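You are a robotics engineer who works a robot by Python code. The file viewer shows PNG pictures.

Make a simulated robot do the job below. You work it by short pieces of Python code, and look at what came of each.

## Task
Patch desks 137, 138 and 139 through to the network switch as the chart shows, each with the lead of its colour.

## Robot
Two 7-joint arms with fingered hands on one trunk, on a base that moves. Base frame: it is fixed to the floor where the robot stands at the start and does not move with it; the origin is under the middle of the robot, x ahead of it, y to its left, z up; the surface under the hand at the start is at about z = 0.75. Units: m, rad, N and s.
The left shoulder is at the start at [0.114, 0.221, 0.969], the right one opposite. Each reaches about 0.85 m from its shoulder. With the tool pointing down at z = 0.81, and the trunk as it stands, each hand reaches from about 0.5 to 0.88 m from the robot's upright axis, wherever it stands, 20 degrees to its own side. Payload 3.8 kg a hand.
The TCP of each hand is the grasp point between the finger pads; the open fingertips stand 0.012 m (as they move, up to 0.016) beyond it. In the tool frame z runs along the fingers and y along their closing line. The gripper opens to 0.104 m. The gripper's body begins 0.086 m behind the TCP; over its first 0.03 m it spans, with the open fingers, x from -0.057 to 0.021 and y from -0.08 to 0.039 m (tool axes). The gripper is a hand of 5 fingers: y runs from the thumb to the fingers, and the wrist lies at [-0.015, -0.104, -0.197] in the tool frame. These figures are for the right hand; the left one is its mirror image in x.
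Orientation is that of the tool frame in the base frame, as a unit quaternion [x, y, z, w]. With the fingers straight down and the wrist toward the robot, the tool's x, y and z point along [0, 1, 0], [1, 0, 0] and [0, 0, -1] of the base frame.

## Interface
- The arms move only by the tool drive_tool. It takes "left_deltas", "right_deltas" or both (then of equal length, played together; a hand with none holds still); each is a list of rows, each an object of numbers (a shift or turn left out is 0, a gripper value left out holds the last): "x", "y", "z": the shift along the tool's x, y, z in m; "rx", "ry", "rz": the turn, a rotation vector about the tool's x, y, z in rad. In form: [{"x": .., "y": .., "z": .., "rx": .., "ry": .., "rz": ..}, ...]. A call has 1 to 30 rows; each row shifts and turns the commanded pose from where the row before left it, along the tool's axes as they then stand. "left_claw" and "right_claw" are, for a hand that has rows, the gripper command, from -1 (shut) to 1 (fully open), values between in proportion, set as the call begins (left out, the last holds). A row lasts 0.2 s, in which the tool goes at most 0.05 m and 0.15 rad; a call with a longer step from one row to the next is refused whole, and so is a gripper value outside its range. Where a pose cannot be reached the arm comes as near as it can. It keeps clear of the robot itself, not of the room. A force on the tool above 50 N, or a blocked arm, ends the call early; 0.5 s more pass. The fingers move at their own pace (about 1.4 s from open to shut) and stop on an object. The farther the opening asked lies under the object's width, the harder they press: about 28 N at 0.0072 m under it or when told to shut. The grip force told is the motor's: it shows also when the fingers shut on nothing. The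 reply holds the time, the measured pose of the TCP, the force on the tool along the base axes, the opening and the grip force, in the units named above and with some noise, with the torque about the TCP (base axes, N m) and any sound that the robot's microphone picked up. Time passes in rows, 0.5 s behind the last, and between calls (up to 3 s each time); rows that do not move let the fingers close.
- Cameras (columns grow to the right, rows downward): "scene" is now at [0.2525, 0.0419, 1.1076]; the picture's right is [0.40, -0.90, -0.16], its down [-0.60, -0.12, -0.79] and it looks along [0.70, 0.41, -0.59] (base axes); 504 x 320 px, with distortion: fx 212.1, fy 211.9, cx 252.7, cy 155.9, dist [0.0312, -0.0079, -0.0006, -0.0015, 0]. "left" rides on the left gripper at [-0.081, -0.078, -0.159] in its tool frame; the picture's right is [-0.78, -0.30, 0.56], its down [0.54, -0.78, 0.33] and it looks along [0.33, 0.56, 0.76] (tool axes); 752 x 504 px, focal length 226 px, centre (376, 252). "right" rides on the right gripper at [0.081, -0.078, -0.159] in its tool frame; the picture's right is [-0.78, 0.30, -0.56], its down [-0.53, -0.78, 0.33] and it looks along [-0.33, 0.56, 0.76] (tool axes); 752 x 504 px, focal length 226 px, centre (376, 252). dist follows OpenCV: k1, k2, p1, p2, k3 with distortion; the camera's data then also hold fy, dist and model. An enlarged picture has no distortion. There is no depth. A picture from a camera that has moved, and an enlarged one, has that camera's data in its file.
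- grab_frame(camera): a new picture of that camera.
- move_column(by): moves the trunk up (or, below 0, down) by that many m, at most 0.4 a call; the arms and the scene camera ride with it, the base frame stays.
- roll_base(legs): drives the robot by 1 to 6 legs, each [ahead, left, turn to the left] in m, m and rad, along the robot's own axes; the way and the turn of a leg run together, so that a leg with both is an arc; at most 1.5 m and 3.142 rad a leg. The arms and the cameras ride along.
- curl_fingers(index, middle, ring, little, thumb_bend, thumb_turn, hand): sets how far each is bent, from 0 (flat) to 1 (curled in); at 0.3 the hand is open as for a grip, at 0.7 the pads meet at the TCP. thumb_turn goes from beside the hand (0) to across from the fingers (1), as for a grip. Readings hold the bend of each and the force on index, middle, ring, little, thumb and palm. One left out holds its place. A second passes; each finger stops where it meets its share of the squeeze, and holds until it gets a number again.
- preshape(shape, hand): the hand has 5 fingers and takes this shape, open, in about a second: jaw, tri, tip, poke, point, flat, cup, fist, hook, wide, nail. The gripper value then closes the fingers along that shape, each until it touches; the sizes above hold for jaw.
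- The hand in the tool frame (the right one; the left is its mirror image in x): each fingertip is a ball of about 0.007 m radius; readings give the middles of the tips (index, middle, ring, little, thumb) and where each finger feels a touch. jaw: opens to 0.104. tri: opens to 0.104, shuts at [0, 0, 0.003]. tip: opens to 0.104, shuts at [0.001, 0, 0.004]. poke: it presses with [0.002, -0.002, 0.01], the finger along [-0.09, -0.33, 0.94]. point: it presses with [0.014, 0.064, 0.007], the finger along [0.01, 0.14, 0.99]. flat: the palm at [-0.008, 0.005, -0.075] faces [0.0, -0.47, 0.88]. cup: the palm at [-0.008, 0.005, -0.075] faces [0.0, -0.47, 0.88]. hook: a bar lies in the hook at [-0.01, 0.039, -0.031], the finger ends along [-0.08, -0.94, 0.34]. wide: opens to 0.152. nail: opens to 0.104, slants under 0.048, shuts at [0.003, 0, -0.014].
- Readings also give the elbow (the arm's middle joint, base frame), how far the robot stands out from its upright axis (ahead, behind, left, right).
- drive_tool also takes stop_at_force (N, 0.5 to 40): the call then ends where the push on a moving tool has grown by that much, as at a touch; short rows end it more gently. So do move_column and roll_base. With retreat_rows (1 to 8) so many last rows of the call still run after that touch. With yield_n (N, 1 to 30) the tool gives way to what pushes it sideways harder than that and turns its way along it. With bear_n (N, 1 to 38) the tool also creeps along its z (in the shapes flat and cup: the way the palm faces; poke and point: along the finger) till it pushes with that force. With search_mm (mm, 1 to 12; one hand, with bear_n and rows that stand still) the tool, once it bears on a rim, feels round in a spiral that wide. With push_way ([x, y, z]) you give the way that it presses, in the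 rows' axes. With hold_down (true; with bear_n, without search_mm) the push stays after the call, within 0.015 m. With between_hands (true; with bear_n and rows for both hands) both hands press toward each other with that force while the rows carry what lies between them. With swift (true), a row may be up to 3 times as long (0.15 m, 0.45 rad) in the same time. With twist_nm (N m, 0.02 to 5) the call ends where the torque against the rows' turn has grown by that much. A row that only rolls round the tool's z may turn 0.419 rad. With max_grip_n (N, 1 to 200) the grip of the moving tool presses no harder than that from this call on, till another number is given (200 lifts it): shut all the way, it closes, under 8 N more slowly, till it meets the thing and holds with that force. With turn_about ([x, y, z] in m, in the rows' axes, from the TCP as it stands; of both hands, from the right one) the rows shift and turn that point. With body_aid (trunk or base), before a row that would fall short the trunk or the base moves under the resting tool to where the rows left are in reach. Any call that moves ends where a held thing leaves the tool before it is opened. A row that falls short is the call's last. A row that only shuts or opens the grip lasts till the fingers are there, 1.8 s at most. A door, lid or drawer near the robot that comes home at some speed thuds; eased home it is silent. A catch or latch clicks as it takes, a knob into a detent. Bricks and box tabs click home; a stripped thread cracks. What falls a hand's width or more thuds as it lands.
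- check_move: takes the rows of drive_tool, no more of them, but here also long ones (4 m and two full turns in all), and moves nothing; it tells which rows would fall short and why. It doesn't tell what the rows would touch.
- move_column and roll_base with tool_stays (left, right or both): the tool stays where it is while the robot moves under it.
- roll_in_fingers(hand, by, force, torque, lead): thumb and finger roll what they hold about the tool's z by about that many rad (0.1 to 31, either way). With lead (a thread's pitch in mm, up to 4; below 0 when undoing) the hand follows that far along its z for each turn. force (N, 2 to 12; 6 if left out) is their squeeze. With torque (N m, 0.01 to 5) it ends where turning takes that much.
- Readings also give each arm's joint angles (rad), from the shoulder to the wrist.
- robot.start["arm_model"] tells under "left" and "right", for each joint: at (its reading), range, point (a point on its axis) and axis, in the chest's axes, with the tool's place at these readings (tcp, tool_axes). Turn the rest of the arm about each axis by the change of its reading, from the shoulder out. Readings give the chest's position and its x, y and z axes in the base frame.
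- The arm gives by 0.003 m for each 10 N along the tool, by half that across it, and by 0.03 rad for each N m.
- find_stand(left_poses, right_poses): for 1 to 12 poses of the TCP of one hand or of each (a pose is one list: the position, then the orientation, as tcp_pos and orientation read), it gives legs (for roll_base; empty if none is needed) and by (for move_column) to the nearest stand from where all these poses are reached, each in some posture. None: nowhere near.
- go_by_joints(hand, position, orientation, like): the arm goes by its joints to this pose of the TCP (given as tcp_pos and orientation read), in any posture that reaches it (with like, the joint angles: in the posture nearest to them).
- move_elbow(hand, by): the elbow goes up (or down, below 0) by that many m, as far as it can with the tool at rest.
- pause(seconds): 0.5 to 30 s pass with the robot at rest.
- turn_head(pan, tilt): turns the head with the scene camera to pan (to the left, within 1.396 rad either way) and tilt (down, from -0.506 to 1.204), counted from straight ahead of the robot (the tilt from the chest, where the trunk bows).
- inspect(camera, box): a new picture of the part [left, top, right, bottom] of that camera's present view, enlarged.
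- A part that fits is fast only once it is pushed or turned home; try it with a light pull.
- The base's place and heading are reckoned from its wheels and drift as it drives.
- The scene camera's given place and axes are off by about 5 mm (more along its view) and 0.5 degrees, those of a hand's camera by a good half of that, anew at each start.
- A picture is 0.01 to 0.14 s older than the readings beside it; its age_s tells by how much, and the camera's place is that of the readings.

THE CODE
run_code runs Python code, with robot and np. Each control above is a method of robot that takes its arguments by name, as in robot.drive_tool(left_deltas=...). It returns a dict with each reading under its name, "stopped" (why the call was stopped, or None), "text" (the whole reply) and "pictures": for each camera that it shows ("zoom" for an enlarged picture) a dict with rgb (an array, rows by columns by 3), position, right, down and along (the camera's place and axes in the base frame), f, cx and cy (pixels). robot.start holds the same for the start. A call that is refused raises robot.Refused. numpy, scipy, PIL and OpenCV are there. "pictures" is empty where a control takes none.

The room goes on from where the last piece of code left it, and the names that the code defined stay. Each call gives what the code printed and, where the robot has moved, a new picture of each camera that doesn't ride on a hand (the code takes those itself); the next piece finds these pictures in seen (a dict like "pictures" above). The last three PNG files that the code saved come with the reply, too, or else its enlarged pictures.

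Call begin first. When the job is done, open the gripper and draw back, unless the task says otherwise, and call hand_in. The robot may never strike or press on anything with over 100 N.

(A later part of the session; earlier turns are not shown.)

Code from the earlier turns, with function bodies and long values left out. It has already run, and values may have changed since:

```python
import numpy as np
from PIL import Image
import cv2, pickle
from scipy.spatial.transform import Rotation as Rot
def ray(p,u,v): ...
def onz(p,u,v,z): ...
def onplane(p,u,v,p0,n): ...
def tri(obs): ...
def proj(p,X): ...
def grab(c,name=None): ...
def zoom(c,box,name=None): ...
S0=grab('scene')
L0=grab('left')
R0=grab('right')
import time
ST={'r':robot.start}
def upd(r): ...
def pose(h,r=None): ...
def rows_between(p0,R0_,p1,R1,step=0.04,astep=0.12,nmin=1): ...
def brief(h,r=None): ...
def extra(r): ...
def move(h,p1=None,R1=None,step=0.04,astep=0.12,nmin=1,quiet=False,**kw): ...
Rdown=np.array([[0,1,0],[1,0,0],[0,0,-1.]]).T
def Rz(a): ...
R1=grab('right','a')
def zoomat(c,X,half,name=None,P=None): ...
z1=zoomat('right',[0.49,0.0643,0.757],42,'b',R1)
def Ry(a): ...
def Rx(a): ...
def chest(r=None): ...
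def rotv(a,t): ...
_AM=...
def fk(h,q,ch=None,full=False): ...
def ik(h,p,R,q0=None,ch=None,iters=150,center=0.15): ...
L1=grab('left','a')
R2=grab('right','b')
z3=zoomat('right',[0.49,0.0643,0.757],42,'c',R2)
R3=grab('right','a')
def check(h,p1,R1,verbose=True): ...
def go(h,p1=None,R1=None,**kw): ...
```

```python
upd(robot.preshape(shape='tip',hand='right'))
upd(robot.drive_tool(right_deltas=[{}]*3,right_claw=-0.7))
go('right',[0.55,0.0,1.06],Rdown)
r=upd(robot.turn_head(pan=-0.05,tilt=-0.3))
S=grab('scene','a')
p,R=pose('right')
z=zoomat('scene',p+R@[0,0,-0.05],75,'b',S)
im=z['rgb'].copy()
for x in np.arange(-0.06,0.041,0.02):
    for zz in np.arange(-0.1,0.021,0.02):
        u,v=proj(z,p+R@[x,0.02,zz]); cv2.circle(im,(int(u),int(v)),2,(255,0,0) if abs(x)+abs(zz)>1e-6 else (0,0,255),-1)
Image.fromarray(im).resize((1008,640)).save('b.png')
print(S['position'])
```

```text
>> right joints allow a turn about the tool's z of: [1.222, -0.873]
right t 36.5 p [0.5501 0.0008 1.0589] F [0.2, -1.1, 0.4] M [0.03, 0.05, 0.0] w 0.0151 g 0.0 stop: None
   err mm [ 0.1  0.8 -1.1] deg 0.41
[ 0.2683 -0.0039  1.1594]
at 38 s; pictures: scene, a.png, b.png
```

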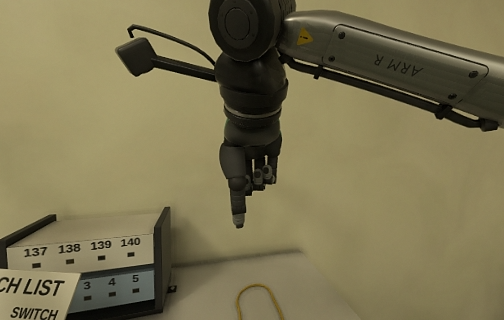

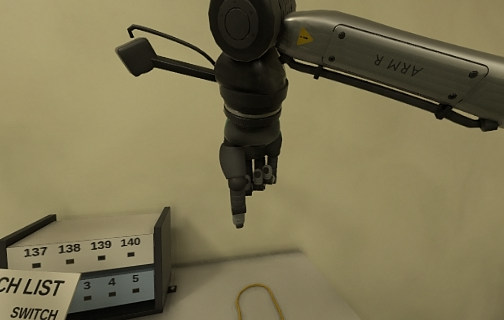

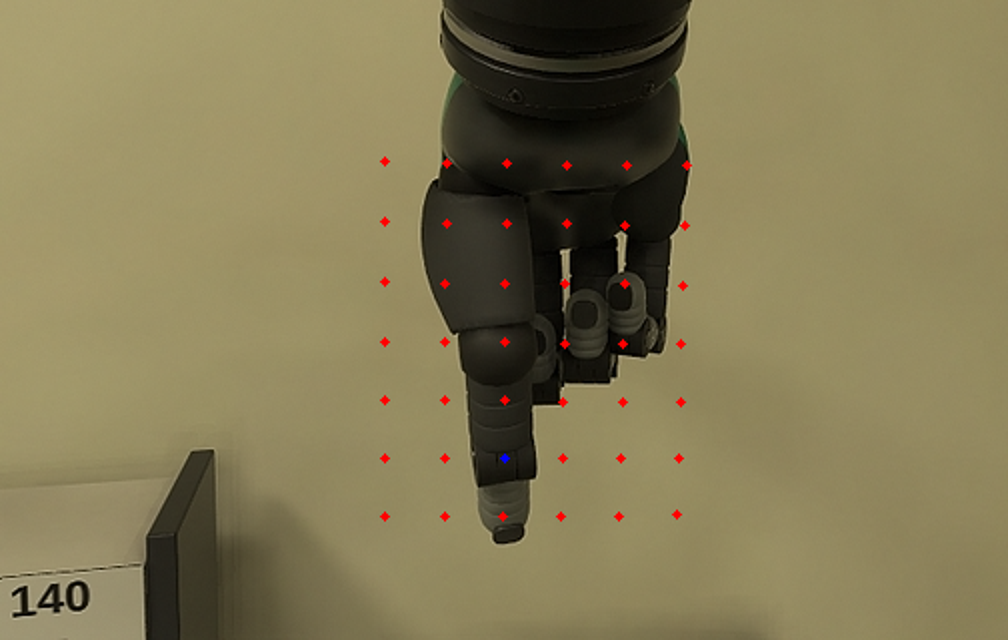

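```python
upd(robot.turn_head(pan=0.447,tilt=0.293))
ports0={}
for n,a,b,c,d in [('137',(217,177),(243,435),(252,438),None),('138',(331,243),(301,377),(326,376),(561,67)),('139',(432,301),(360,315),(405,310),(598,139)),('140',(522,352),(423,251),(491,239),(636,216)),
   ('1',None,None,(258,497),(473,115)),('2',(315,330),None,(306,453),(494,163)),('3',(388,368),None,(359,409),(518,213)),('4',(457,402),None,(415,363),(542,264)),('5',(519,435),(481,318),(473,317),(566,316))]:
    pass
zRs=None
O=np.array([0.7215,0.323,0]);hd=np.radians(10.3)
U=np.array([np.cos(hd),np.sin(hd),0]);V=np.array([-np.sin(hd),np.cos(hd),0])
def uv(X): X=np.array(X)-O; return np.array([X@U,X@V,X[2]])
def xy(u,v,z): return O+u*U+v*V+np.array([0,0,z])
def topview(P,z=0.755,u0=-0.42,u1=0.32,v0=-0.68,v1=0.68,s=800):
    H=int((u1-u0)*s);W=int((v1-v0)*s)
    uu,vv=np.meshgrid(u1-np.arange(H)/s,v1-np.arange(W)/s,indexing='ij')
    X=O+uu[...,None]*U+vv[...,None]*V+np.array([0,0,z])-P['position']
    d=X@P['along'];x=X@P['right']/d;y=X@P['down']/d
    if P.get('dist') is not None:
        k1,k2,p1,p2,k3=P['dist'];r2=x*x+y*y;sc=1+k1*r2+k2*r2*r2
        x,y=x*sc+2*p1*x*y+p2*(r2+2*x*x),y*sc+p1*(r2+2*y*y)+2*p2*x*y
        x[r2>3]=99
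    x[d<=0]=99
    im=cv2.remap(P['rgb'],(P['cx']+P['f']*x).astype('f4'),(P['cy']+P.get('fy',P['f'])*y).astype('f4'),cv2.INTER_LINEAR)
    for u in np.arange(np.ceil(u0*10),u1*10)/10:
        yy=int((u1-u)*s);cv2.line(im,(0,yy),(W,yy),(0,255,255),1);cv2.putText(im,'%.1f'%u,(2,yy-2),0,0.45,(255,255,255),1)
    for v in np.arange(np.ceil(v0*10),v1*10)/10:
        xx=int((v1-v)*s);cv2.line(im,(xx,0),(xx,H),(0,255,255),1);cv2.putText(im,'%.1f'%v,(xx+2,12),0,0.45,(255,255,255),1)
    return im
Image.fromarray(topview(S0)).save('a.png');Image.fromarray(topview(L1)).save('b.png');Image.fromarray(topview(L0)).save('c.png')
CH0=dict(TL=np.array([0.6622,0.5574,0.9354]),TR=np.array([0.6217,0.2618,0.9382]),BR=np.array([0.519,0.2724,0.7527]),BL=np.array([0.5596,0.5675,0.7572]),FR=np.array([0.67,0.2573,0.7478]))
for k,v in CH0.items(): print(k,uv(v))
```

```text
TL [-0.0164  0.2412  0.9354]
TR [-0.1091 -0.0424  0.9382]
BR [-0.2083 -0.0136  0.7527]
BL [-0.1156  0.2695  0.7572]
FR [-0.0624 -0.0554  0.7478]
at 39 s; pictures: scene, a.png, b.png, c.png
```

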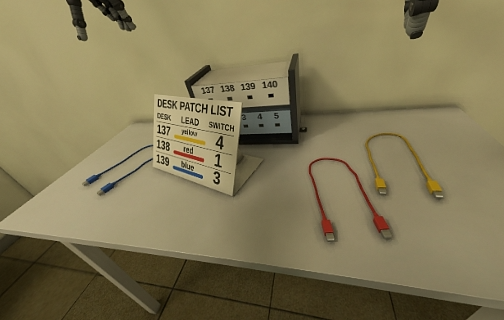

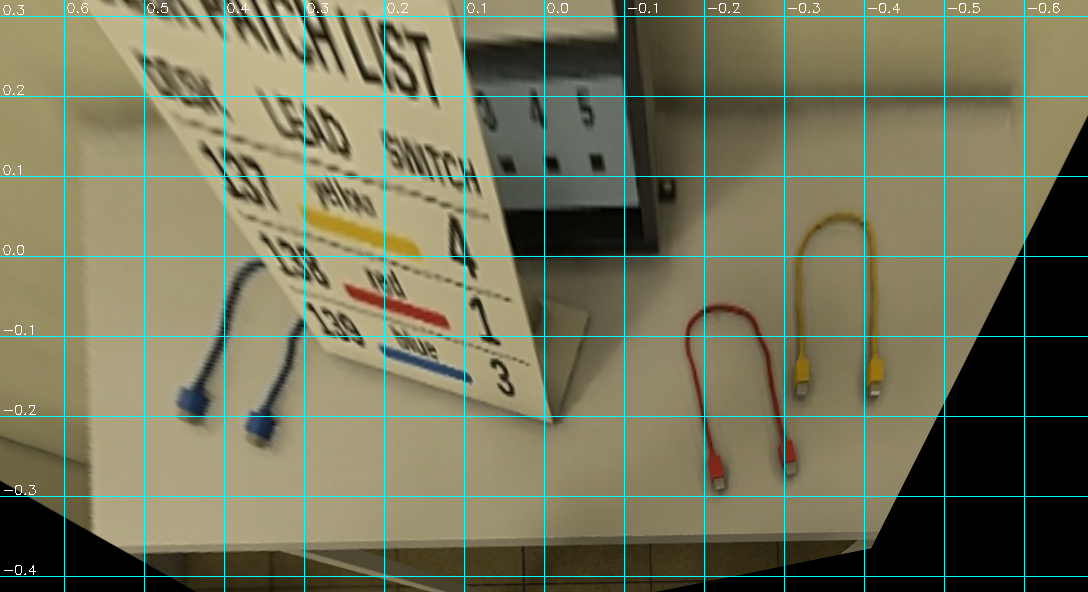

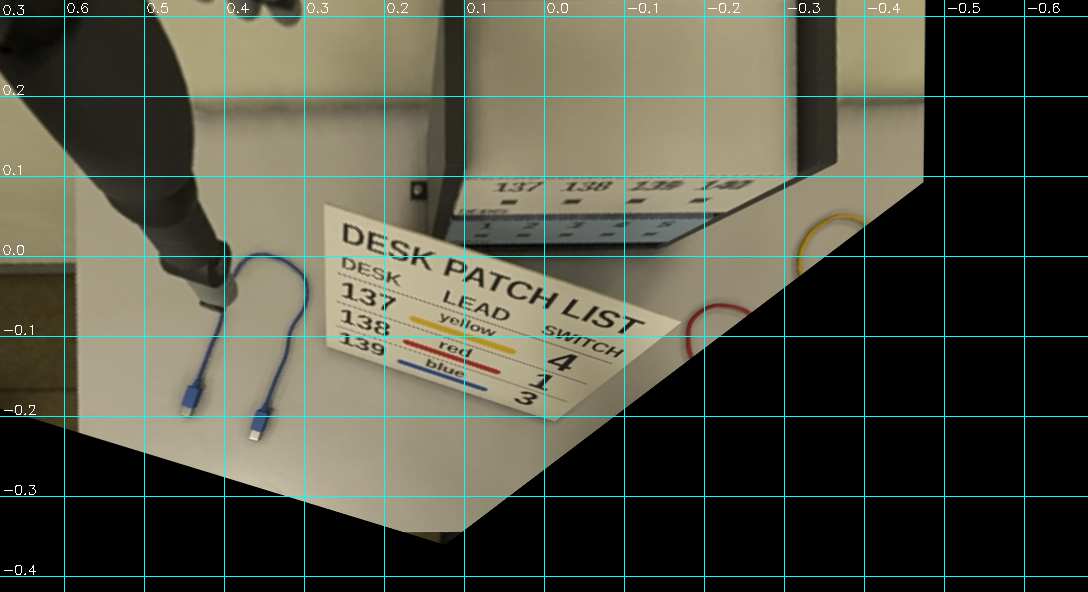

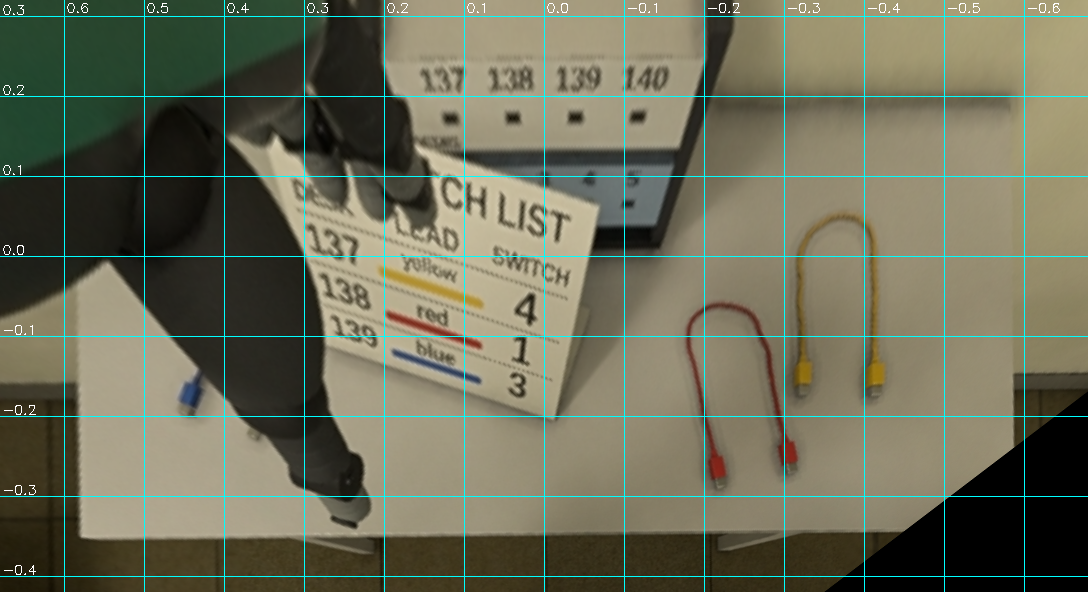

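```python
print('floor-wall',[uv(onz(R0,*a,0)) for a in [(478,350),(484,440),(490,495)]])
print([uv(onz(L1,*a,0)) for a in [(283,450),(340,410),(290,500)]])
print([uv(onz(L0,*a,0)) for a in [(268,417),(280,500),(300,385),(700,47),(750,15)]])
a=zoom('left',[230,330,480,500],'a')
b=zoom('left',[330,200,510,320],'b')
r=upd(robot.turn_head(pan=1.0,tilt=0.3))
S=grab('scene','c')
```

```text
floor-wall [array([-0.0013, -2.0693,  0.    ]), array([-0.6182, -2.0744,  0.    ]), array([-0.9124, -2.1028,  0.    ])]
[array([0.1522, 1.8634, 0.    ]), array([0.1382, 1.2985, 0.    ]), array([-0.0998,  1.8684,  0.    ])]
[array([0.1377, 1.8342, 0.    ]), array([-0.3456,  1.8198,  0.    ]), array([0.1709, 1.4335, 0.    ]), array([ 0.1841, -1.4196,  0.    ]), array([ 0.149 , -1.5802,  0.    ])]
at 41 s; pictures: scene, a.png, b.png, c.png
```

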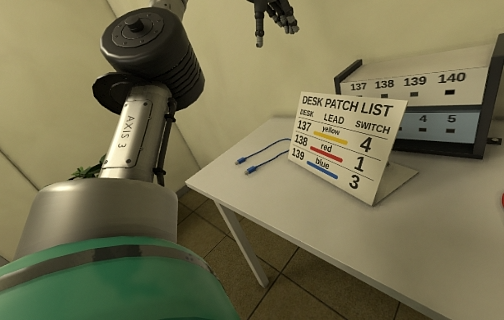

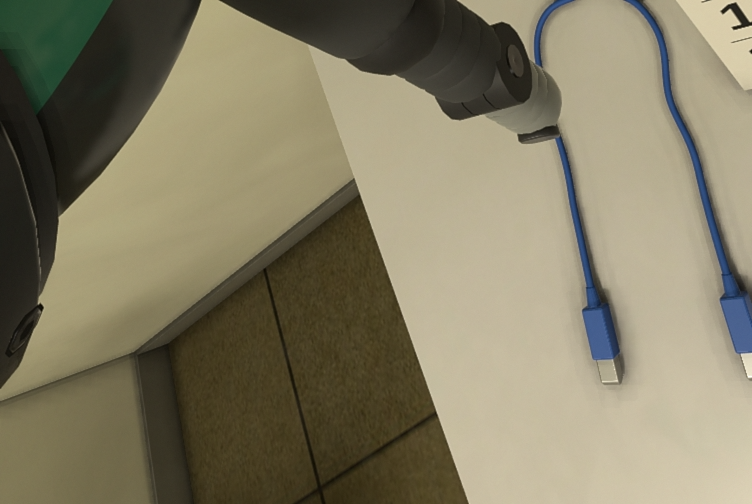

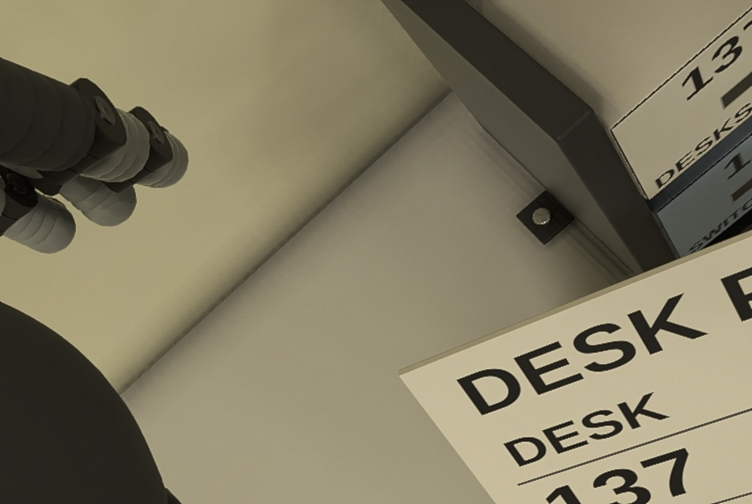

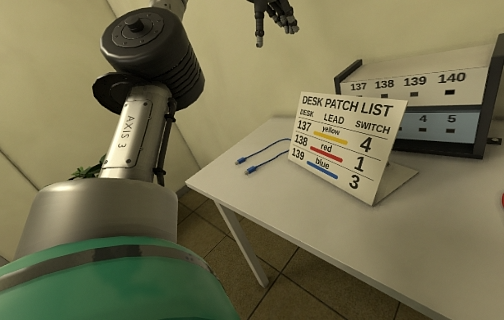

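```python
upd(robot.turn_head(pan=0.447,tilt=0.6))
for by in (0.12,0.12):
    r=upd(robot.move_column(by=by));extra(r)
    print(r['chest position'],r['chest axes'],r['trunk travel left (down, up)'],r['stands out']);brief('left');brief('right')
print(r['left_joint angles'],r['right_joint angles'])
```

```text
>> the left hand was carried 0.075 m aside
[0.0232, 0.0001, 1.1219] [[0.9838, -0.0001, -0.1792], [0.0001, 1.0, -0.0003], [0.1792, 0.0002, 0.9838]] [-0.195, 0.261] [0.617, 0.316, 0.614, 0.359]
left t 44.0 p [0.545  0.5487 1.3252] F [0.3, 0.0, 0.4] M [0.04, 0.04, 0.0] w 0.1037 g 0.2 stop: None
right t 44.0 p [0.5527 0.     1.1766] F [0.8, 0.3, 0.1] M [-0.01, 0.04, -0.01] w 0.0151 g 0.2 stop: None
   >> the left hand was carried 0.059 m aside
[-0.0136, -0.0008, 1.2446] [[0.9985, -0.0001, -0.0539], [0.0001, 1.0, 0.0], [0.0539, 0.0, 0.9985]] [-0.316, 0.141] [0.592, 0.316, 0.614, 0.344]
left t 46.1 p [0.4849 0.5496 1.5025] F [0.2, -0.8, -0.3] M [0.02, 0.02, -0.03] w 0.1037 g 0.0 stop: None
right t 46.1 p [ 0.5514 -0.0007  1.2994] F [-0.2, -0.2, 0.3] M [0.03, 0.02, 0.01] w 0.0151 g 0.1 stop: None
[-0.494, 2.426, 1.11, 0.274, 1.976, -1.534, -0.464] [2.072, 0.279, -1.431, 1.286, -1.778, 1.595, -2.157]
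at 46 s; pictures: scene
```

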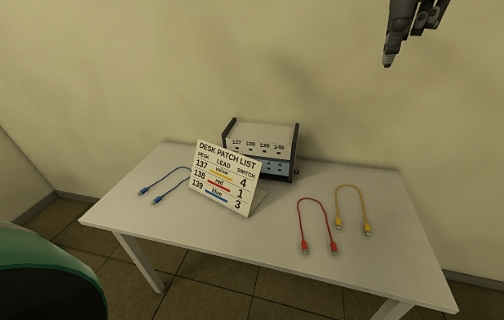

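```python
def Rg(h,psi,th):
    ps=np.radians(psi);t=np.radians(th)
    x=np.array([np.cos(t)*np.cos(ps),np.cos(t)*np.sin(ps),np.sin(t)]);z=np.array([np.sin(t)*np.cos(ps),np.sin(t)*np.sin(ps),-np.cos(t)])
    if h=='left': x=-x
    return np.array([x,np.cross(z,x),z]).T
CHS={0:((0.077,0.984),21.7),1:((0.023,1.122),10.3),2:((-0.0136,1.2446),3.1),3:((-0.03,1.365),0.3)}
def chest_at(u,v,hdg,lvl):
    (cx,cz),pit=CHS[lvl];R=Rz(10.3+hdg)
    return xy(u,v,0)+R@np.array([cx,0,cz]),R@Ry(pit)
rng=np.random.default_rng(0)
def sols(h,p,R,ch,n=10):
    m=_AM[h];out=[]
    for i in range(n):
        q0=np.array([rng.uniform(0,1.8),rng.uniform(0.2,1.3),rng.uniform(-1.5,1.5),rng.uniform(0.8,2),rng.uniform(-2.5,2.5),rng.uniform(-1.6,1.6),rng.uniform(-2.5,2.5)])
        q,e,mg,el=ik(h,p,R,q0,ch,iters=70)
        if e<0.002 and not any(np.abs(q-o[0]).max()<0.4 for o in out): out.append((q,mg,el))
    return sorted(out,key=lambda o:-o[1])
t=time.time()
for lvl in (1,2):
  for (su,sv) in [(-0.68,0.0),(-0.68,0.2)]:
    ch=chest_at(su,sv,0,lvl)
    print('stand',lvl,su,sv)
    for nm,p,psi in [('ins',xy(-0.02,0,0.822),0),('red',xy(-0.26,-0.21,0.76),190)]:
        for q,mg,el in sols('right',p,Rg('right',psi+10.3,30),ch): print('  ',nm,q.round(2),round(mg,2),uv(el).round(2))
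print(time.time()-t)
```

```text
stand 1 -0.68 0.0
   ins [ 1.6  -0.2  -1.82  0.74 -2.25  1.64 -0.37] 0.2 [-0.34 -0.14  1.07]
   ins [ 1.12 -0.36 -0.64  0.74 -0.49 -1.73  2.33] 0.04 [-0.39 -0.1   0.98]
   red [ 1.48  0.83 -1.74  1.31 -0.88  1.46  1.89] 0.54 [-0.41 -0.42  1.05]
   red [ 1.18  0.82 -1.26  1.31 -1.15  1.62  1.98] 0.38 [-0.43 -0.41  1.  ]
   red [ 1.07  0.78 -1.08  1.31  1.89 -1.69 -1.13] 0.32 [-0.43 -0.41  0.98]
   red [ 1.86 -0.38  2.36  1.31  1.25  1.69  0.8 ] 0.02 [-0.34 -0.13  1.12]
   red [ 0.76  0.53 -0.47  1.31  1.45 -2.   -1.1 ] 0.0 [-0.45 -0.36  0.91]
stand 1 -0.68 0.2
   ins [ 1.68  0.46 -1.85  1.37 -2.32  1.58 -0.35] 0.43 [-0.34 -0.12  1.09]
   ins [ 0.76 -0.11 -0.25  1.37 -0.71 -1.63  1.85] 0.29 [-0.43  0.02  0.89]
   ins [ 0.74 -0.24 -0.1   1.37  2.27  1.55 -1.37] 0.16 [-0.44  0.05  0.89]
   red [ 1.43  0.93 -1.69  0.85 -0.95  1.8   1.44] 0.21 [-0.43 -0.24  1.05]
   red [1.62 0.09 2.08 0.85 1.24 1.91 0.66] 0.09 [-0.33 -0.07  1.06]
   red [ 1.19  0.91 -1.18  0.85  1.89 -1.92 -1.64] 0.09 [-0.44 -0.23  1.02]
   red [ 1.18  0.91 -1.17  0.85 -1.26  1.92  1.5 ] 0.09 [-0.44 -0.23  1.02]
stand 2 -0.68 0.0
   red [ 0.99  0.36 -1.22  0.48 -1.33  1.64  1.55] 0.36 [-0.42 -0.3   1.08]
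   red [ 0.92  0.32 -0.92  0.48  1.52 -1.71 -1.58] 0.3 [-0.43 -0.29  1.07]
   red [ 1.11 -0.14  1.69  0.48  1.96  1.79  1.12] 0.22 [-0.4  -0.21  1.09]
stand 2 -0.68 0.2
   ins [ 0.74 -0.21 -0.04  0.78 -0.92 -1.22  2.11] 0.19 [-0.45  0.04  1.04]
   ins [ 0.75 -0.3   0.15  0.78  2.04  1.16 -1.08] 0.1 [-0.45  0.06  1.05]
1.634861946105957
at 46 s; pictures: none, as the robot has not moved
```

```python
def track(h,way,q0,ch,n=6):
    q=np.array(q0);out=[];worst=9;emax=0
    for (p0,R0_),(p1,R1_) in zip(way[:-1],way[1:]):
        rv=Rot.from_matrix(R0_.T@R1_).as_rotvec()
        for s in np.linspace(0,1,n+1)[1:]:
            q,e,mg,el=ik(h,p0+(p1-p0)*s,R0_@Rot.from_rotvec(rv*s).as_matrix(),q,ch,iters=32,center=0.1)
            worst=min(worst,mg);emax=max(emax,e)
        out.append((q.round(2),round(mg,2),uv(el).round(2)))
    return worst,emax,out
HD=10.3
def Rcard(head,lean=28): return Rz(head)@Ry(lean)@Rdown
print(Rcard(0))
h='left'
for lvl in (0,1):
  for (su,sv) in [(-0.68,0.0),(-0.68,0.15),(-0.75,0.1)]:
    ch=chest_at(su,sv,0,lvl);print('stand',lvl,su,sv)
    way=[(xy(-0.2,0.353,0.76),Rg(h,163+HD,30)),(xy(-0.28,0.3,0.79),Rg(h,210+HD,30)),(xy(-0.28,0.12,0.76),Rg(h,260+HD,30))]
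    for q,mg,el in sols(h,*way[0],ch):
        w,e,o=track(h,way,q,ch)
        if e<0.003: print('  blue',q.round(2),round(mg,2),round(w,2),o[-1])
    way=[(xy(-0.07,0.1,0.92),Rcard(-8)),(xy(-0.12,0.25,0.95),Rcard(0)),(xy(0.03,0.4,0.92),Rcard(10))]
    for q,mg,el in sols(h,*way[0],ch):
        w,e,o=track(h,way,q,ch)
        if e<0.003: print('  chart',q.round(2),round(mg,2),round(w,2),o[-1])
```

```text
[[ 0.      0.8829 -0.4695]
 [ 1.      0.      0.    ]
 [ 0.     -0.4695 -0.8829]]
stand 0 -0.68 0.0
stand 0 -0.68 0.15
  chart [ 2.18 -0.01 -1.35  0.85  1.52 -1.75  0.55] 0.26 0.16 (array([ 2.23,  0.17, -1.56,  0.19,  1.56, -1.7 ,  0.02]), np.float64(0.16), array([-0.29,  0.39,  1.05]))
  chart [ 1.95 -0.13 -0.84  0.85  0.96 -1.96  0.48] 0.05 0.04 (array([ 2.23,  0.17, -1.53,  0.19,  1.53, -1.7 ,  0.02]), np.float64(0.16), array([-0.29,  0.39,  1.05]))
stand 0 -0.75 0.1
  blue [ 1.8   0.64 -1.42  0.9   2.13 -1.99 -1.29] 0.02 0.13 (array([ 1.5 ,  1.03, -1.29,  2.38,  0.87, -0.99,  1.44]), np.float64(0.13), array([-0.48,  0.56,  0.9 ]))
stand 1 -0.68 0.0
  blue [ 1.36  0.51 -1.27  0.37  1.76 -1.99 -1.83] 0.01 0.11 (array([ 0.62,  1.28, -1.05,  2.26,  0.66, -0.54,  1.18]), np.float64(0.25), array([-0.56,  0.49,  1.02]))
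stand 1 -0.68 0.15
  blue [ 1.28  0.51 -1.24  0.85  1.88 -1.82 -1.37] 0.19 0.3 (array([ 0.66,  0.74, -1.12,  2.18,  0.35, -0.95,  1.32]), np.float64(0.34), array([-0.5 ,  0.55,  0.91]))
stand 1 -0.75 0.1
at 46 s; pictures: none, as the robot has not moved
```

```python
r=upd(robot.move_column(by=-0.12));extra(r)
brief('left');brief('right');print(r['chest position'],r['left_joint angles'],r['right_joint angles'])
upd(robot.turn_head(pan=0.3,tilt=1.0))
A=grab('right','a');B=grab('left','b')
print(robot.find_stand(left_poses=[list(xy(0.03,0.4,0.92))+list(Rot.from_matrix(Rcard(10)).as_quat()),list(xy(-0.07,0.1,0.92))+list(Rot.from_matrix(Rcard(-8)).as_quat())])['text'])
```

```text
left t 48.1 p [0.4811 0.5475 1.3861] F [-0.5, 0.0, 0.4] M [0.02, -0.01, 0.01] w 0.1037 g 0.0 stop: None
right t 48.1 p [ 0.5488 -0.0001  1.1811] F [-0.1, -0.7, -0.8] M [0.0, 0.02, -0.01] w 0.0151 g 0.0 stop: None
[0.021, -0.0008, 1.1226] [-0.209, 2.271, 1.093, 0.572, 1.895, -1.557, -0.339] [2.199, 0.326, -1.37, 1.426, -1.777, 1.676, -2.079]
legs: [[0.225, 0.225, 0.0]]
by: -0.1
at 49 s; pictures: scene, a.png, b.png
```

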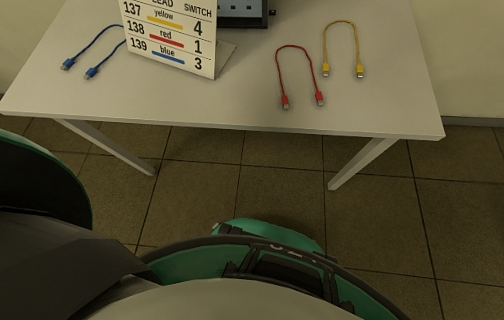

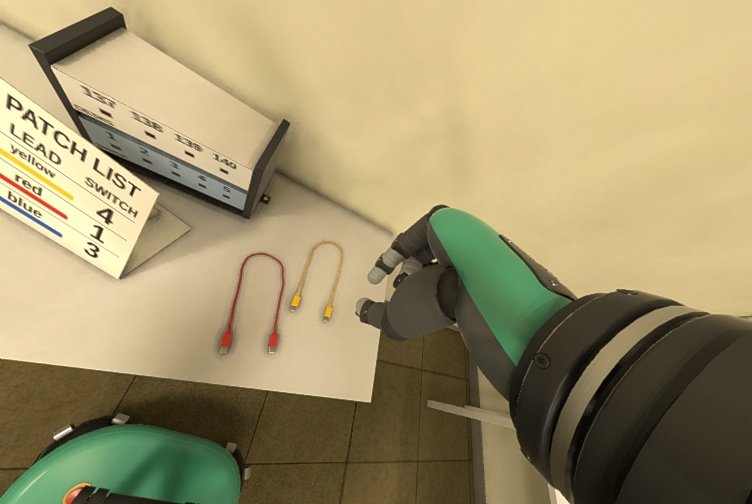

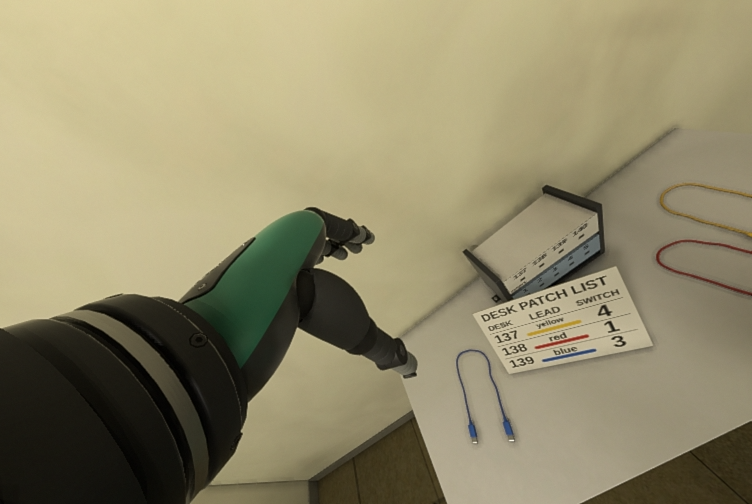

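```python
def evalway(h,way,ch,name,n=8):
    best=None
    for q,mg,el in sols(h,*way[0],ch,n):
        w,e,o=track(h,way,q,ch)
        if e<0.003:
            print('  ',name,q.round(2),round(mg,2),round(w,2),o[-1][0],o[-1][2])
h='left'
for lvl,su,sv in [(1,-0.58,0.05),(1,-0.58,0.15),(1,-0.58,-0.15),(2,-0.55,0.1)]:
    ch=chest_at(su,sv,0,lvl);print('stand',lvl,su,sv)
    evalway(h,[(xy(-0.2,0.353,0.76),Rg(h,163+HD,30)),(xy(-0.26,0.3,0.79),Rg(h,210+HD,30)),(xy(-0.26,0.12,0.76),Rg(h,260+HD,30))],ch,'blue')
    evalway(h,[(xy(-0.26,0.12,0.76),Rg(h,260+HD,30)),(xy(-0.15,0.0,0.82),Rg(h,330+HD,30)),(xy(-0.02,0,0.822),Rg(h,360+HD,30))],ch,'ins')
    evalway(h,[(xy(-0.07,0.1,0.92),Rcard(-8)),(xy(-0.12,0.25,0.95),Rcard(0)),(xy(0.03,0.4,0.92),Rcard(10))],ch,'chart')
```

```text
stand 1 -0.58 0.05
   blue [ 1.08  1.   -1.17  1.38  1.94 -1.76 -1.36] 0.25 0.04 [ 0.44  1.24 -1.08  2.48  0.22 -0.7   1.49] [-0.47  0.54  1.  ]
   ins [ 0.92  1.28 -1.58  2.48  0.12 -0.68  1.7 ] 0.04 0.0 [ 0.82 -0.4  -0.74  1.14 -0.67 -1.97  2.31] [-0.34  0.14  0.92]
   ins [-0.37  0.51 -0.22  2.48  0.49 -1.    0.51] 0.04 0.0 [ 0.82 -0.4  -0.74  1.14 -0.67 -1.97  2.31] [-0.34  0.14  0.92]
   chart [ 1.53  0.46 -1.21  1.57  1.26 -1.71  0.71] 0.3 0.32 [ 1.74  0.81 -1.46  1.04  1.48 -1.5   0.23] [-0.29  0.46  1.12]
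stand 1 -0.58 0.15
   blue [ 1.04  0.85 -1.13  1.49  1.9  -1.68 -1.13] 0.32 0.11 [ 0.38  0.77 -1.07  2.38  0.12 -1.03  1.35] [-0.46  0.56  0.89]
   chart [ 1.86  0.2  -1.64  1.35 -1.57  1.44 -2.31] 0.56 0.32 [ 1.85  0.7  -1.66  1.16 -1.56  1.44 -2.68] [-0.28  0.54  1.14]
   chart [ 1.57  0.16 -1.25  1.35  1.21 -1.7   0.79] 0.31 0.32 [ 1.77  0.7  -1.53  1.16  1.49 -1.49  0.46] [-0.28  0.54  1.12]
stand 1 -0.58 -0.15
   blue [ 1.35  0.97 -1.57  0.67 -1.16  1.95  1.13] 0.06 0.12 [ 0.76  1.85 -1.44  2.28 -0.42  0.09  2.23] [-0.54  0.36  1.16]
   blue [ 1.28  0.97 -1.4   0.67  1.87 -1.98 -2.  ] 0.02 0.08 [ 0.97  1.84 -1.61  2.28  2.32 -0.12 -0.53] [-0.55  0.36  1.15]
stand 2 -0.55 0.1
   blue [ 1.16  0.7  -1.84  1.02 -0.9   1.41  1.53] 0.59 0.13 [ 0.97  0.85 -2.02  2.05 -0.33 -0.69  2.23] [-0.36  0.52  1.1 ]
   blue [ 0.84  0.69 -1.22  1.02  1.81 -1.61 -1.51] 0.4 0.46 [-0.16  0.68 -0.76  2.05  0.16 -0.61  0.98] [-0.55  0.49  1.  ]
   chart [ 1.54  0.32 -1.74  1.4  -1.73  1.25 -2.34] 0.66 0.18 [ 1.48  0.7  -1.64  1.01 -1.63  1.23 -2.82] [-0.28  0.49  1.21]
   chart [ 1.06  0.24 -1.08  1.4   0.87 -1.63  0.62] 0.37 0.37 [ 1.29  0.68 -1.26  1.01  1.26 -1.36  0.3 ] [-0.29  0.48  1.17]
   chart [ 0.77 -0.01 -0.63  1.4   0.37 -1.83  0.35] 0.18 0.14 [ 1.17  0.64 -1.01  1.01  1.08 -1.45  0.26] [-0.29  0.47  1.15]
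at 49 s; pictures: none, as the robot has not moved
```

```python
def joints_to(h,p,R,like=None):
    kw=dict(hand=h,position=[float(a) for a in p],orientation=[float(a) for a in Rot.from_matrix(R).as_quat()])
    if like is not None: kw['like']=[float(a) for a in like]
    r=upd(robot.go_by_joints(**kw));extra(r);brief(h);print(r[h+'_joint angles'],r[h+'_elbow']);return r
for h,p in (('left',[0.48,0.33,1.1]),('right',[0.48,-0.33,1.1])):
    for q,mg,el in sols(h,np.array(p),Rdown,chest(),12): print(h,q.round(2),round(mg,2),el.round(2))
```

```text
left [-0.37  1.76  1.03  2.    1.56 -1.39  0.6 ] 0.51 [0.11 0.5  1.17]
left [ 1.88  1.4  -1.14  2.01 -1.68  1.53 -2.55] 0.45 [0.14 0.5  1.14]
left [ 0.2   1.95  0.35  2.   -1.41  1.17 -2.56] 0.44 [0.09 0.49 1.23]
left [ 1.54  1.35 -0.77  2.01  1.4  -1.6   0.58] 0.4 [0.15 0.5  1.12]
right [-0.21  1.78  0.85  2.01  1.59 -1.36  0.6 ] 0.51 [ 0.11 -0.5   1.18]
right [ 1.99  1.4  -1.26  2.01  1.47 -1.51  0.6 ] 0.49 [ 0.13 -0.5   1.14]
right [ 0.29  2.09  0.19  2.01  1.85 -1.04  0.55] 0.47 [ 0.07 -0.47  1.27]
right [ 1.91  1.4  -1.18  2.01 -1.68  1.53 -2.55] 0.46 [ 0.14 -0.5   1.14]
right [ 1.5   1.34 -0.73  2.01  1.39 -1.62  0.58] 0.39 [ 0.15 -0.5   1.11]
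at 49 s; pictures: none, as the robot has not moved
```

```python
QN=[1.5,1.25,-0.95,2.0,1.4,-1.6,0.58]
joints_to('left',[0.48,0.33,1.15],Rdown,QN)
joints_to('right',[0.48,-0.33,1.15],Rdown,QN)
print(ST['r']['stands out'])
```

```text
left t 53.2 p [0.4787 0.3307 1.15  ] F [-0.9, -0.1, -0.7] M [-0.02, 0.0, -0.04] w 0.1037 g 0.1 stop: None
[1.667, 1.234, -0.745, 1.897, 1.4, -1.759, 0.553] [0.1795, 0.4898, 1.1294]
right t 58.0 p [ 0.4807 -0.3292  1.1507] F [0.1, 0.6, 1.6] M [0.03, 0.01, -0.02] w 0.0148 g 0.1 stop: None
[1.71, 1.237, -0.785, 1.894, 1.408, -1.758, 0.557] [0.1786, -0.4916, 1.1297]
[0.556, 0.316, 0.564, 0.564]
at 58 s; pictures: scene
```

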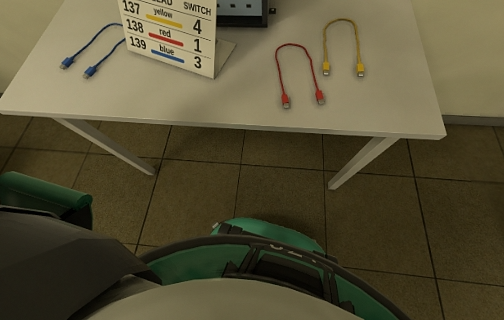

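```python
def base(): return np.array(ST['r']['robot x, y, heading'],float)
def stand_at(u,v,hdg=0):
    x,y,a=base();t=xy(u,v,0);a1=np.arctan2(U[1],U[0])+np.radians(hdg)
    legs=[]
    if abs(a1-a)>0.02: legs.append([0,0,float(a1-a)]);a=a1
    d=t[:2]-[x,y];ah=d@[np.cos(a),np.sin(a)];lf=d@[-np.sin(a),np.cos(a)]
    legs.append([float(ah),float(lf),0])
    r=upd(robot.roll_base(legs=legs));extra(r);print('base',base(),uv([*base()[:2],0]),r['stopped'])
    return r
stand_at(-0.59,0.13)
upd(robot.turn_head(pan=0.0,tilt=0.55))
S=grab('scene');L=grab('left','a');Rr=grab('right','b')
Image.fromarray(topview(L)).save('c.png')
```

```text
base [0.1187 0.3425 0.174 ] [-0.5896  0.127   0.    ] None
at 63 s; pictures: scene, a.png, b.png, c.png
```

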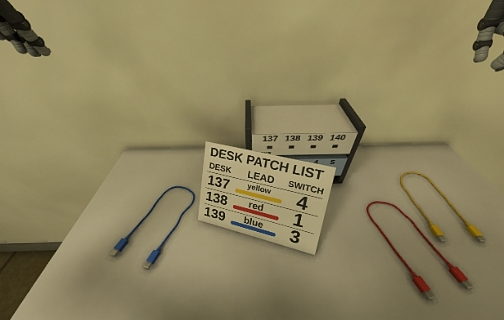

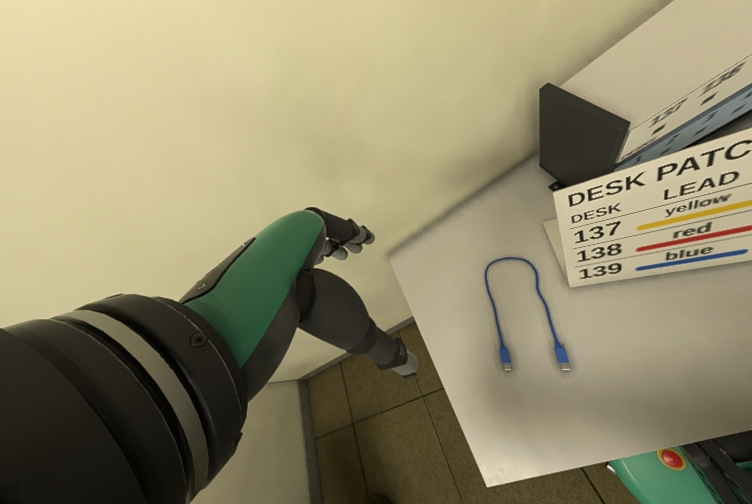

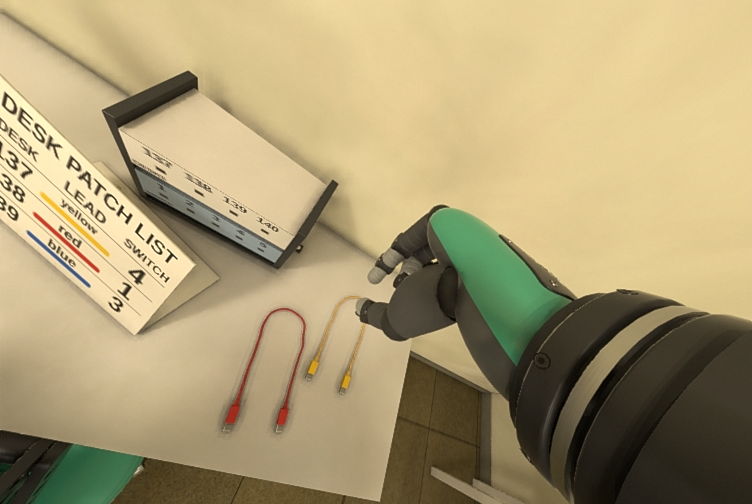

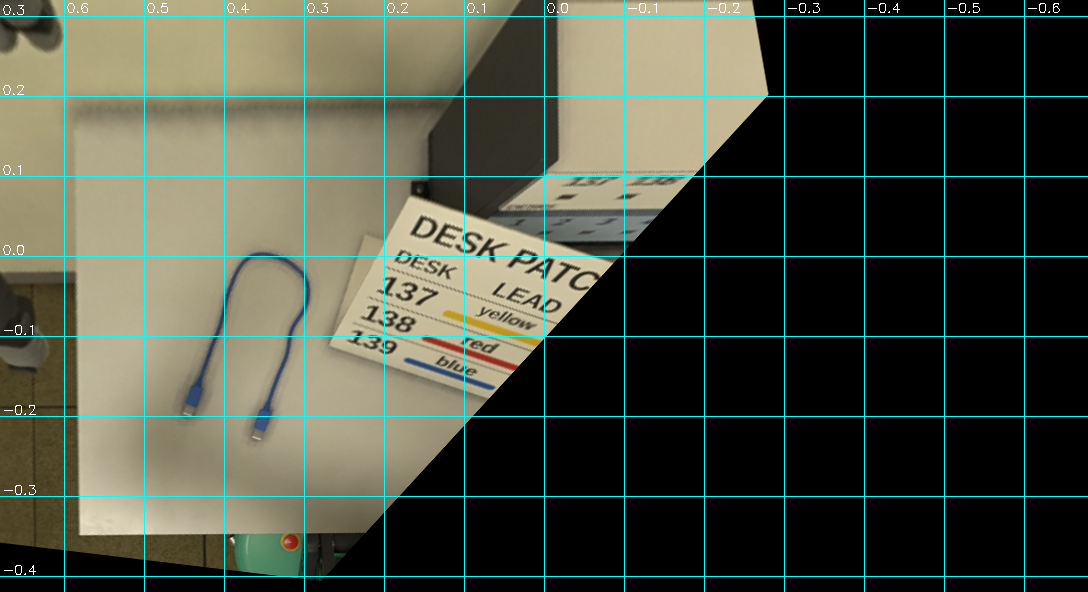

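```python
upd(robot.preshape(shape='tip',hand='left'))
upd(robot.drive_tool(left_deltas=[{}]*3,left_claw=-0.35))
Rp=Rg('left',163+HD,30)
go('left',xy(-0.21,0.37,0.98),Rp)
go('left',xy(-0.215,0.36,0.82),Rp)
print(ST['r']['left_joint angles'],uv(ST['r']['left_elbow']))
L=grab('left','a')
zA=zoomat('left',xy(-0.21,0.355,0.76),50,'b',L)
```

```text
>> left joints allow a turn about the tool's z of: [0.698, -3.84]
left t 69.8 p [0.448  0.6492 0.9798] F [0.3, 0.6, -0.6] M [-0.02, 0.0, 0.0] w 0.0341 g 0.1 stop: None
   err mm [-0.7273 -0.289  -0.2   ] deg 0.22
   >> left joints allow a turn about the tool's z of: [1.745, -4.189]
left t 71.3 p [0.4446 0.6398 0.8189] F [-0.8, -0.2, 0.7] M [-0.02, 0.0, 0.03] w 0.0341 g 0.0 stop: None
   err mm [-0.9959  1.0439 -1.1   ] deg 0.36
[1.098, 0.967, -1.075, 1.592, 1.984, -1.777, -1.079] [-0.3714  0.5754  1.0134]
at 71 s; pictures: scene, a.png, b.png
```

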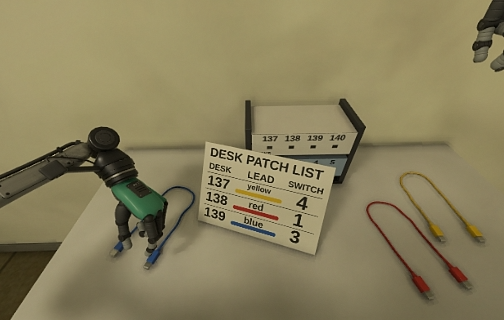

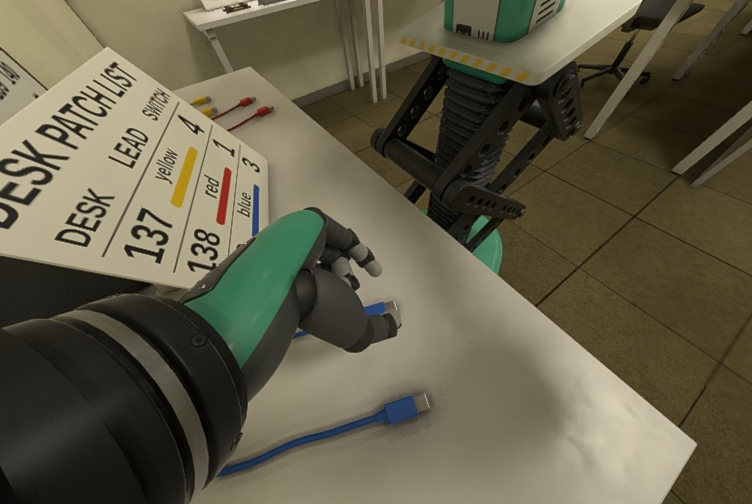

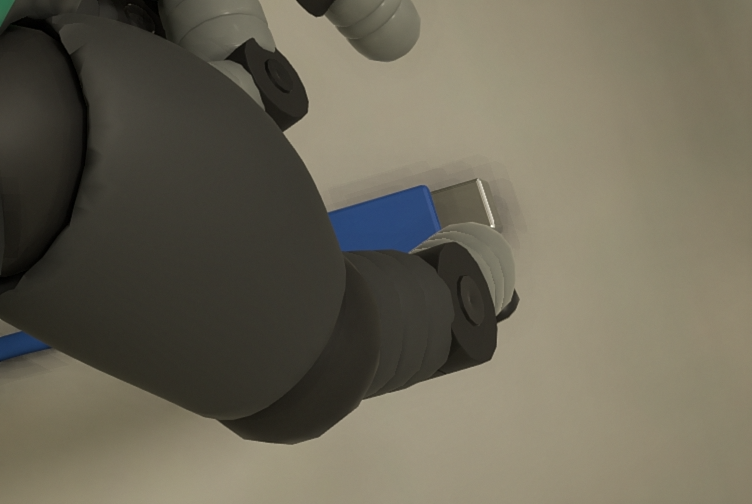

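```python
go('left',xy(-0.17,0.365,0.83),Rp,quiet=True)
zA=zoomat('left',xy(-0.21,0.355,0.76),42,'a')
go('left',xy(-0.17,0.43,0.81),Rg('left',200+HD,30),quiet=True)
zB=zoomat('left',xy(-0.21,0.355,0.76),42,'b')
zC=zoomat('scene',xy(-0.21,0.355,0.76),27,'c')
```

```text
at 74 s; pictures: scene, a.png, b.png, c.png
```

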